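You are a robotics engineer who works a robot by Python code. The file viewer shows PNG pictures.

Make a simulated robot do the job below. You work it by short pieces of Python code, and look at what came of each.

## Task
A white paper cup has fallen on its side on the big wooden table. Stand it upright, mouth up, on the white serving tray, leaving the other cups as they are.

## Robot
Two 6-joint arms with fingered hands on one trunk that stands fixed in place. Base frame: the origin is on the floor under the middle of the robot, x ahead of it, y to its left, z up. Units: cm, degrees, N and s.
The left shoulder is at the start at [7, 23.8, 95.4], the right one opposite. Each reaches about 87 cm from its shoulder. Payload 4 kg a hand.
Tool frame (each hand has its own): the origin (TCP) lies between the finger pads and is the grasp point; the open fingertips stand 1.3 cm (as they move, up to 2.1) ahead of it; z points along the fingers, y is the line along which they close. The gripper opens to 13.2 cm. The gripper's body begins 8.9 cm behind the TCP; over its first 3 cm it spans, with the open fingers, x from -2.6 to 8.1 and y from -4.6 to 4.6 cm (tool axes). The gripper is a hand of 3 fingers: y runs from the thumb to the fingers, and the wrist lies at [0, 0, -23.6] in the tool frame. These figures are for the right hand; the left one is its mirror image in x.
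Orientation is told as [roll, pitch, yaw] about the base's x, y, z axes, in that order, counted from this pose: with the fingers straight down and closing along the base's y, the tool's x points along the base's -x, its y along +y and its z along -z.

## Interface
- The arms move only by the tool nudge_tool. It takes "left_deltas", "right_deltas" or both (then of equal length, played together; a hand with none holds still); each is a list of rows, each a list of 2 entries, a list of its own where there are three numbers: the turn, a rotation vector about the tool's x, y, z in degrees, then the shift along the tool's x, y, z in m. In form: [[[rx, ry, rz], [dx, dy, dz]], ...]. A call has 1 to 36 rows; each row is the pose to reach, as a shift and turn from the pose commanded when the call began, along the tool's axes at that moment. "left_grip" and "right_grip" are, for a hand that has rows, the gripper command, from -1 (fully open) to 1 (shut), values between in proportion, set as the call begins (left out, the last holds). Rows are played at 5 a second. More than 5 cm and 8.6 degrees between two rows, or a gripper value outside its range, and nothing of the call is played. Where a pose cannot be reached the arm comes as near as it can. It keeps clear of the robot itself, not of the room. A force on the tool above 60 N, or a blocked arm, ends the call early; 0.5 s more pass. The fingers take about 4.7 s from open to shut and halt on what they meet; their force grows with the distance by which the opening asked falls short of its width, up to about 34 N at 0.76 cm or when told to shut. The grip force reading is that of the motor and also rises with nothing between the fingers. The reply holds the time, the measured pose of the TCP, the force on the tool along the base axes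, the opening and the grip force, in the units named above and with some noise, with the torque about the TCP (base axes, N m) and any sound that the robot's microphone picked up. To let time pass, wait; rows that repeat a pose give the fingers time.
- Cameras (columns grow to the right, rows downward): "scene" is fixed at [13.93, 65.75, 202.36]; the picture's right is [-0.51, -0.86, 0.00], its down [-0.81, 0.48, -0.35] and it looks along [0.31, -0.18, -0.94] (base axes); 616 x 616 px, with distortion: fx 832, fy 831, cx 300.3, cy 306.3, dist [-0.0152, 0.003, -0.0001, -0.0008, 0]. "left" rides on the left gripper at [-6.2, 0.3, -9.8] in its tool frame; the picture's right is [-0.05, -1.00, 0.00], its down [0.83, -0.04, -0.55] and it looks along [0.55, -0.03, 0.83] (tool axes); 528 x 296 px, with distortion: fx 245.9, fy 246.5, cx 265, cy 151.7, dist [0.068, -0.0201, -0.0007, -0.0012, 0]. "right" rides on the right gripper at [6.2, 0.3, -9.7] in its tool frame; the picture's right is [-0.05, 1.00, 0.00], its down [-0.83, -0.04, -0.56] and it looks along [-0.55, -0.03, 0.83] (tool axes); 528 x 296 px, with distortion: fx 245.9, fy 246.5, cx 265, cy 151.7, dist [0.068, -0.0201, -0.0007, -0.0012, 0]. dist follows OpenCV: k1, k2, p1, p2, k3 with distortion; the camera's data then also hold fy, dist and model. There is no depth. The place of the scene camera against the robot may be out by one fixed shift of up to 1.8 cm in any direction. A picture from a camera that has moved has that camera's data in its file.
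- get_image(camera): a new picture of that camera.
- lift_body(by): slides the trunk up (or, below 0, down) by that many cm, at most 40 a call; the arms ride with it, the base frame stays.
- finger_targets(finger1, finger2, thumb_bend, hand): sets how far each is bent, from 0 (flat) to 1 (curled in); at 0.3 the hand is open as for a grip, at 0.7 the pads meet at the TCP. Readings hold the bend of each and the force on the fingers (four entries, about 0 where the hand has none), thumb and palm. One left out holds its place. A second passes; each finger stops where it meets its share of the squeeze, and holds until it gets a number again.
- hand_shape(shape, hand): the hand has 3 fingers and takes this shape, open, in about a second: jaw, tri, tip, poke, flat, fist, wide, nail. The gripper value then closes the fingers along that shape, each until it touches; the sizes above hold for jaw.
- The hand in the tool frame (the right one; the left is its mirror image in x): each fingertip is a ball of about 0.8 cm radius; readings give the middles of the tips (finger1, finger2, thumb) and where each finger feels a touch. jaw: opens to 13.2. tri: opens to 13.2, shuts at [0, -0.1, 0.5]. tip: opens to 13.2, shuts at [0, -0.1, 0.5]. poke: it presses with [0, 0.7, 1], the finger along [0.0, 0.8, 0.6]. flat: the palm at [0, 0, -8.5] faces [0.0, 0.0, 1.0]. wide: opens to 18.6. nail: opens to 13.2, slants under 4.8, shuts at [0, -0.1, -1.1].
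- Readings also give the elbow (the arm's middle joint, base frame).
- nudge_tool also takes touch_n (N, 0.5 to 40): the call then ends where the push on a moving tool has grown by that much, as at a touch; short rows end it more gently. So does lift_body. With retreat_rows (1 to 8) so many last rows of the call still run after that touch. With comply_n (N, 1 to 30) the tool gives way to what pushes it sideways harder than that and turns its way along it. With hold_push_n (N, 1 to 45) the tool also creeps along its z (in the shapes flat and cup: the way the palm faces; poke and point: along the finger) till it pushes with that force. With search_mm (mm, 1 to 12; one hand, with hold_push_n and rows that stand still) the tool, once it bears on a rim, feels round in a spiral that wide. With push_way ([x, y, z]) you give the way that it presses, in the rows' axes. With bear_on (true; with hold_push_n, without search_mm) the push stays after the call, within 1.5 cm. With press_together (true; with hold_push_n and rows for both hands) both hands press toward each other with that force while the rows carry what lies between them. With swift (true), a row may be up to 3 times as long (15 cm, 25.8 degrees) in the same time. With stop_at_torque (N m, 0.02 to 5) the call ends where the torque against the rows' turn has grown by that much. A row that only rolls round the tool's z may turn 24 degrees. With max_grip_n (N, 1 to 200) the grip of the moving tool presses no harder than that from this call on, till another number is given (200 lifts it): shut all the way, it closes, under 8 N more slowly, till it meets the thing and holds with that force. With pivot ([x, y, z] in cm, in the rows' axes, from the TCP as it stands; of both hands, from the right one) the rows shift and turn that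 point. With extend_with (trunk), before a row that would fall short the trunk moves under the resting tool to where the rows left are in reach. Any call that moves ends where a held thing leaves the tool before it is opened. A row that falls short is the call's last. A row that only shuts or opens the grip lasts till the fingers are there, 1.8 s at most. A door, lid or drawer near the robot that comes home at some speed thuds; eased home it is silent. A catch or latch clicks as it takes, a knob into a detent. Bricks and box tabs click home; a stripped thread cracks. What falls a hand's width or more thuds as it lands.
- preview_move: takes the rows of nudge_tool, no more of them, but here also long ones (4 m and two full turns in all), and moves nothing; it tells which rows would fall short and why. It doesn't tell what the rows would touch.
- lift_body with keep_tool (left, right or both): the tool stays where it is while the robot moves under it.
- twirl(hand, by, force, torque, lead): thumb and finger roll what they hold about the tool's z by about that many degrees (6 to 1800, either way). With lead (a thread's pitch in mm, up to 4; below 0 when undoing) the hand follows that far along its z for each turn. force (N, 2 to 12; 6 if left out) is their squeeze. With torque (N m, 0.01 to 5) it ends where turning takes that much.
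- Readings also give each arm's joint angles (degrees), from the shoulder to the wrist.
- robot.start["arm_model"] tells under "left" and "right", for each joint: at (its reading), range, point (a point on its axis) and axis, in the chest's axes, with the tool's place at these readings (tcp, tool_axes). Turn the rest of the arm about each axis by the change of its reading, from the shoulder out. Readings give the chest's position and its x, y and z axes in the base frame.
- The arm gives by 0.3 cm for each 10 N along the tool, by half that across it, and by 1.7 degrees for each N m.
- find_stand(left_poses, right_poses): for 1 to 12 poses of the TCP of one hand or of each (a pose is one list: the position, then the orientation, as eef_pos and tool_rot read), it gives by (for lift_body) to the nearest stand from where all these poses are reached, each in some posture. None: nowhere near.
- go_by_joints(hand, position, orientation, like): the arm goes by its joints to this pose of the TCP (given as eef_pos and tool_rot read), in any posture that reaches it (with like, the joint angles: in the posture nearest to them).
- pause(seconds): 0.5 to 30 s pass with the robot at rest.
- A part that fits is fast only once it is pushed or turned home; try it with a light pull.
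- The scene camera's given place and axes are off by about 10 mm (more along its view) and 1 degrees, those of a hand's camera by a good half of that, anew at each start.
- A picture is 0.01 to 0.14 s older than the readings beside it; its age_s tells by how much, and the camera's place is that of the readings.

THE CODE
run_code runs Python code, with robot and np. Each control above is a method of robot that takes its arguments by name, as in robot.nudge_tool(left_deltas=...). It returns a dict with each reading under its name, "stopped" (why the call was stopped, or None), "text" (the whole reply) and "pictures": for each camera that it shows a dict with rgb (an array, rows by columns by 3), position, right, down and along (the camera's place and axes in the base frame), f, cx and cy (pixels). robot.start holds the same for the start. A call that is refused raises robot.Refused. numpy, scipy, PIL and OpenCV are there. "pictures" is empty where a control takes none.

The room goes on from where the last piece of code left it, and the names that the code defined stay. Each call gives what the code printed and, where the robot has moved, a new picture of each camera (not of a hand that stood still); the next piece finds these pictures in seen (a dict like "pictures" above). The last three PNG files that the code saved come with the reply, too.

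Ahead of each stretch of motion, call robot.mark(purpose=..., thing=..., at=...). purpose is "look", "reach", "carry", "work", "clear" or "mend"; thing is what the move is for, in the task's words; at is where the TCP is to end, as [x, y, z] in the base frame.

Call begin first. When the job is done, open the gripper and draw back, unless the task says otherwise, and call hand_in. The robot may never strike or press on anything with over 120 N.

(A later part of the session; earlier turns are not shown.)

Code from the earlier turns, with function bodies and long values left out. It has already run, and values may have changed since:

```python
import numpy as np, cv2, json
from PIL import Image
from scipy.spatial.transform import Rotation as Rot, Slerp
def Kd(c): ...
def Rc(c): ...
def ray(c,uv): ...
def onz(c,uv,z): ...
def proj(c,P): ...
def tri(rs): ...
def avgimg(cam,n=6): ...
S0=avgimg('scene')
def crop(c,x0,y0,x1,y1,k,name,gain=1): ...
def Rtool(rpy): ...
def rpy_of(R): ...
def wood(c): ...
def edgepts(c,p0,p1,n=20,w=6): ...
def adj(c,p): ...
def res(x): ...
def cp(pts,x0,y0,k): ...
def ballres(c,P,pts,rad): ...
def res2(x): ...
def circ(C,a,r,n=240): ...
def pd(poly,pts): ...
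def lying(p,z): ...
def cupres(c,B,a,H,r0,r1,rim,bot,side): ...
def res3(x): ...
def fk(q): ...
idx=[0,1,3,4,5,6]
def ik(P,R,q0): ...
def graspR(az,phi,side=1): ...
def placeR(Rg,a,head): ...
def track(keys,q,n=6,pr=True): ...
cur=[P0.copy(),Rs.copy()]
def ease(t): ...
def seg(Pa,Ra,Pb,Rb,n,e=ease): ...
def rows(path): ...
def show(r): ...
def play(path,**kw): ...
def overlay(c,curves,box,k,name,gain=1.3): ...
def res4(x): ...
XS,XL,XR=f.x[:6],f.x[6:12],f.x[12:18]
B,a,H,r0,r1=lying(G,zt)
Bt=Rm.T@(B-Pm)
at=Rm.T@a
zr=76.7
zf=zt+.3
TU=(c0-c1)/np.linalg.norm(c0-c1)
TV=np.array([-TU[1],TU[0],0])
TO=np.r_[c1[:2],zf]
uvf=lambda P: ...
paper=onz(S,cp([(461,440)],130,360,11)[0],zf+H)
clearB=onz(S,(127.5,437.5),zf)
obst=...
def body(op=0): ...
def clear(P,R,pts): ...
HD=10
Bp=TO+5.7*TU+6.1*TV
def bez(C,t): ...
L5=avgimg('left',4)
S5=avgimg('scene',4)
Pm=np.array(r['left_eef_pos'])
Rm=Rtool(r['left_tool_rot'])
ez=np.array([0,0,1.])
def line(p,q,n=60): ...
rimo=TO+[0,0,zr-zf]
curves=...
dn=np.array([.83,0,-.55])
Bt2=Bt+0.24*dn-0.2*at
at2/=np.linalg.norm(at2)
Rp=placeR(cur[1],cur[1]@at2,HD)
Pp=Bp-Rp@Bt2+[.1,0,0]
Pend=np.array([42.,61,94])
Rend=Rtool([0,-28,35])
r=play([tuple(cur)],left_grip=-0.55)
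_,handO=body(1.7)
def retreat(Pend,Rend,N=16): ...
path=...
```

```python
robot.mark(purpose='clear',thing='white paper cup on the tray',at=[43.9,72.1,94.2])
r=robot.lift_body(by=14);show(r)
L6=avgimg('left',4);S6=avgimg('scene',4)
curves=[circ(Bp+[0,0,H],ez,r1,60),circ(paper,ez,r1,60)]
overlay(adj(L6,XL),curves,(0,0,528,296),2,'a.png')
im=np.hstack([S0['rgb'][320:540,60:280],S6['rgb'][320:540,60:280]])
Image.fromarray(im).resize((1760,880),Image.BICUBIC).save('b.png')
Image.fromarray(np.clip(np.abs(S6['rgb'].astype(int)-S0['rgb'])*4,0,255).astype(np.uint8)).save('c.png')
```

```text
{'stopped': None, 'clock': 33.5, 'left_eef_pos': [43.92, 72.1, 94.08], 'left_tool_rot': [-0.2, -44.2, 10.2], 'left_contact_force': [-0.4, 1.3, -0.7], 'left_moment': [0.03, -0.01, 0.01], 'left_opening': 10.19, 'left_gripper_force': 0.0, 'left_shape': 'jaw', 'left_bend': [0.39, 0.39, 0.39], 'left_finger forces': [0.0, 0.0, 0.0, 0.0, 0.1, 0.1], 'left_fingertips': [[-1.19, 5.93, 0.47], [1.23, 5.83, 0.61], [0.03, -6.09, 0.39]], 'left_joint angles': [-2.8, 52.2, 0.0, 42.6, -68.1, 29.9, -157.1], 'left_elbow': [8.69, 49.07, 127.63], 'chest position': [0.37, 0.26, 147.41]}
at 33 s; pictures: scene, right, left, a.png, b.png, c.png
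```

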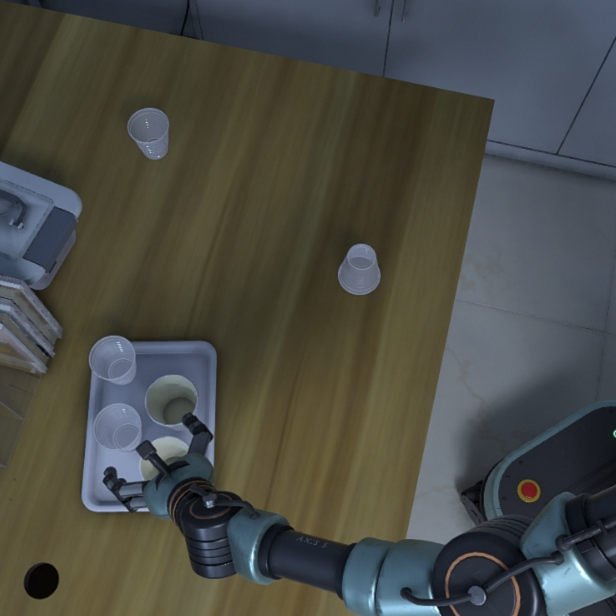

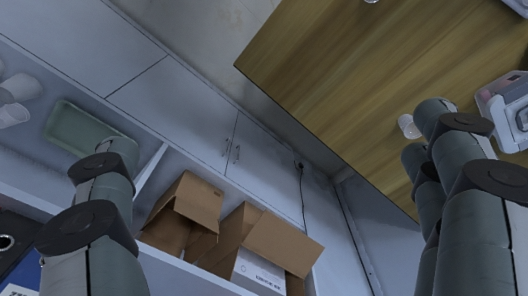

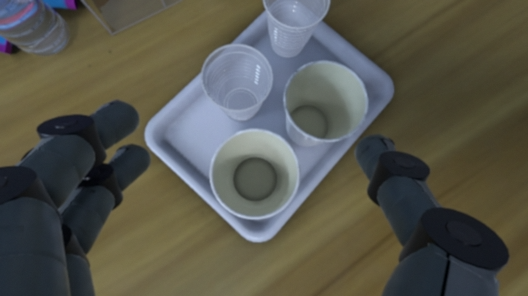

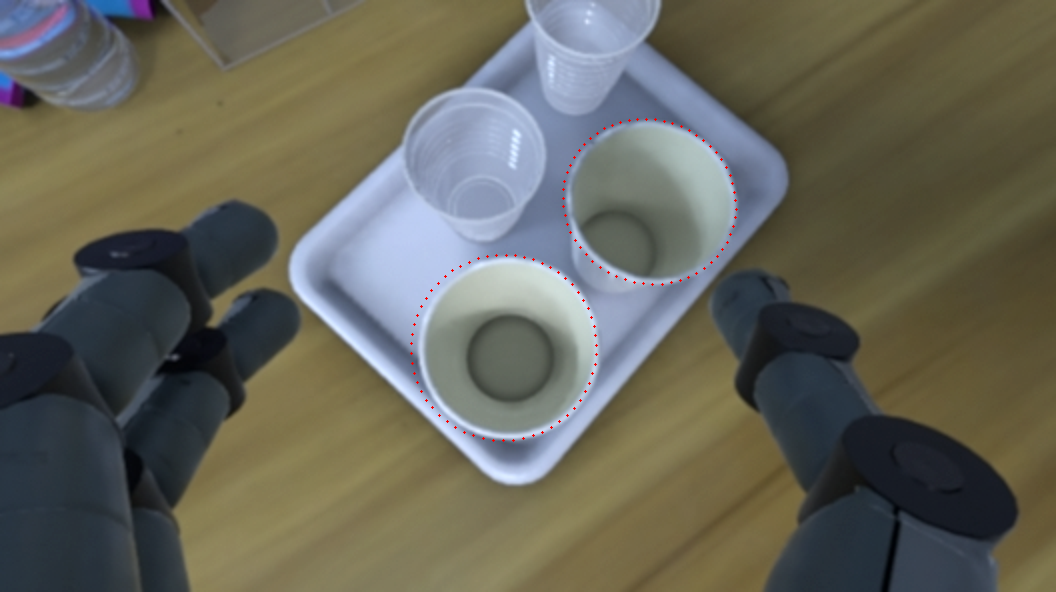

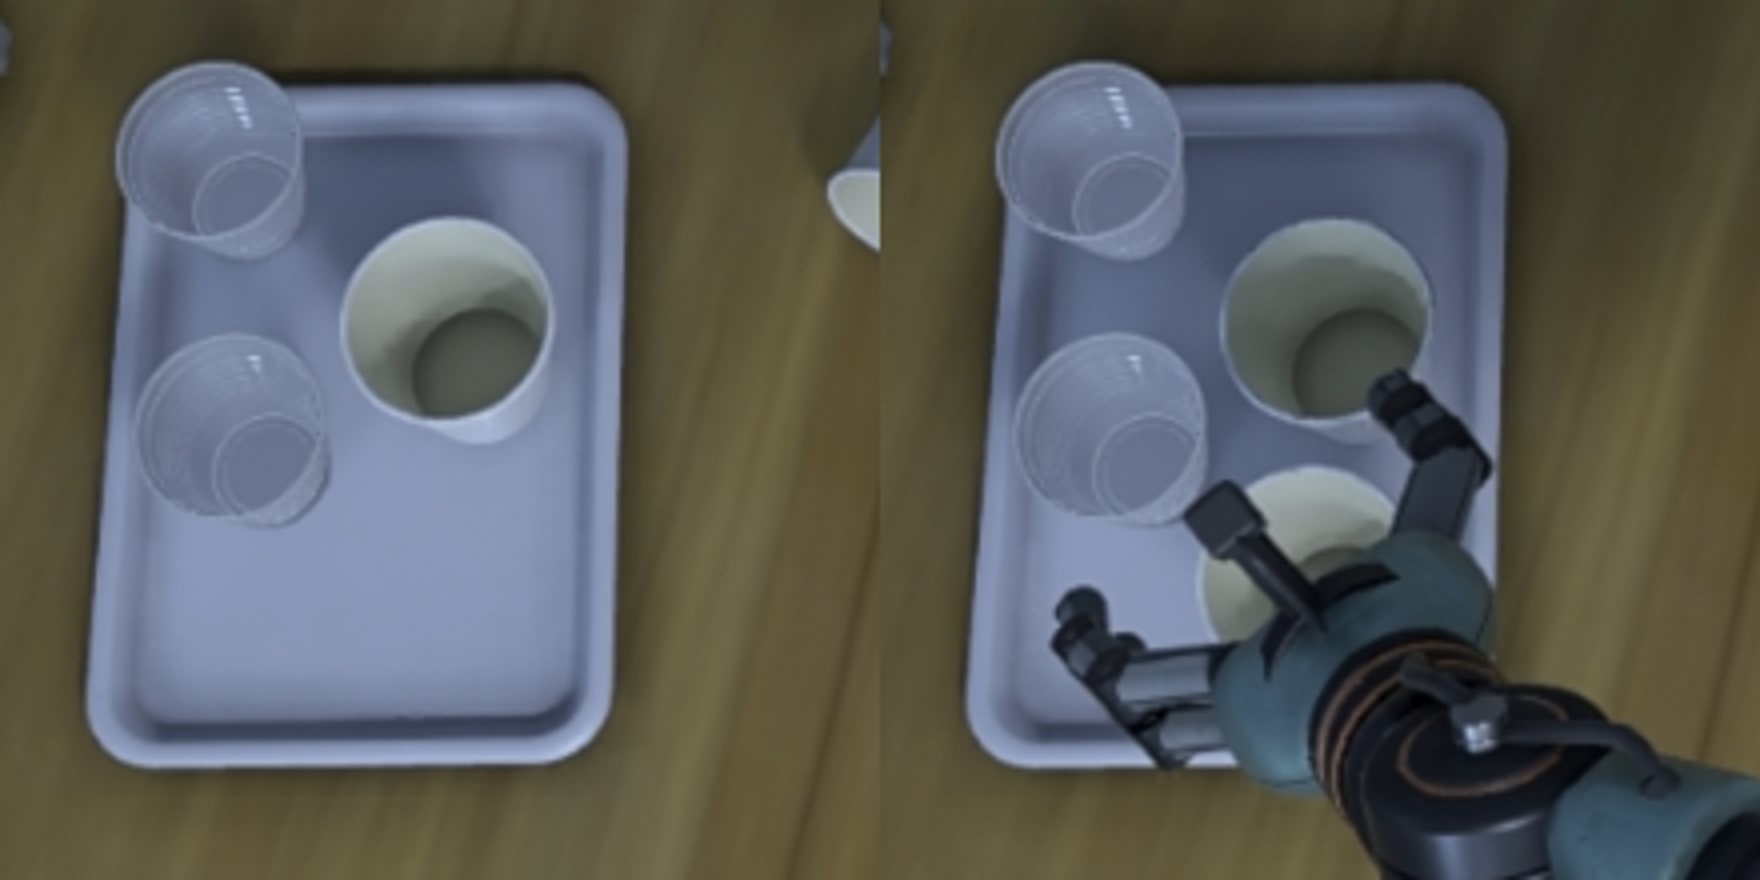

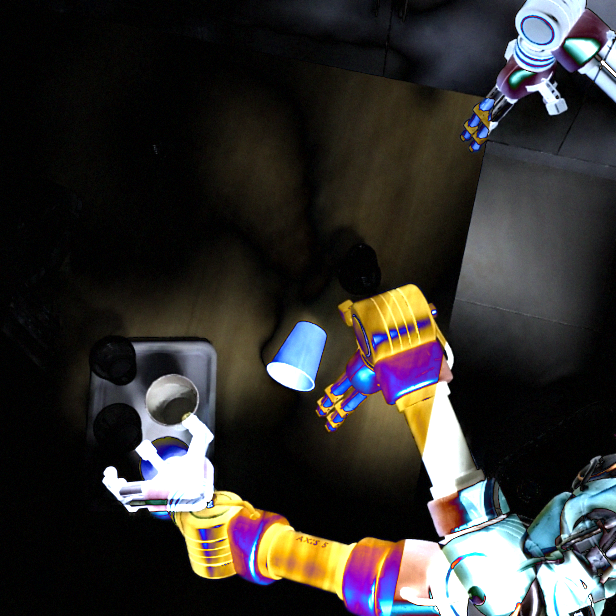

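Request:
hand_in()

```text
Handed in.
```

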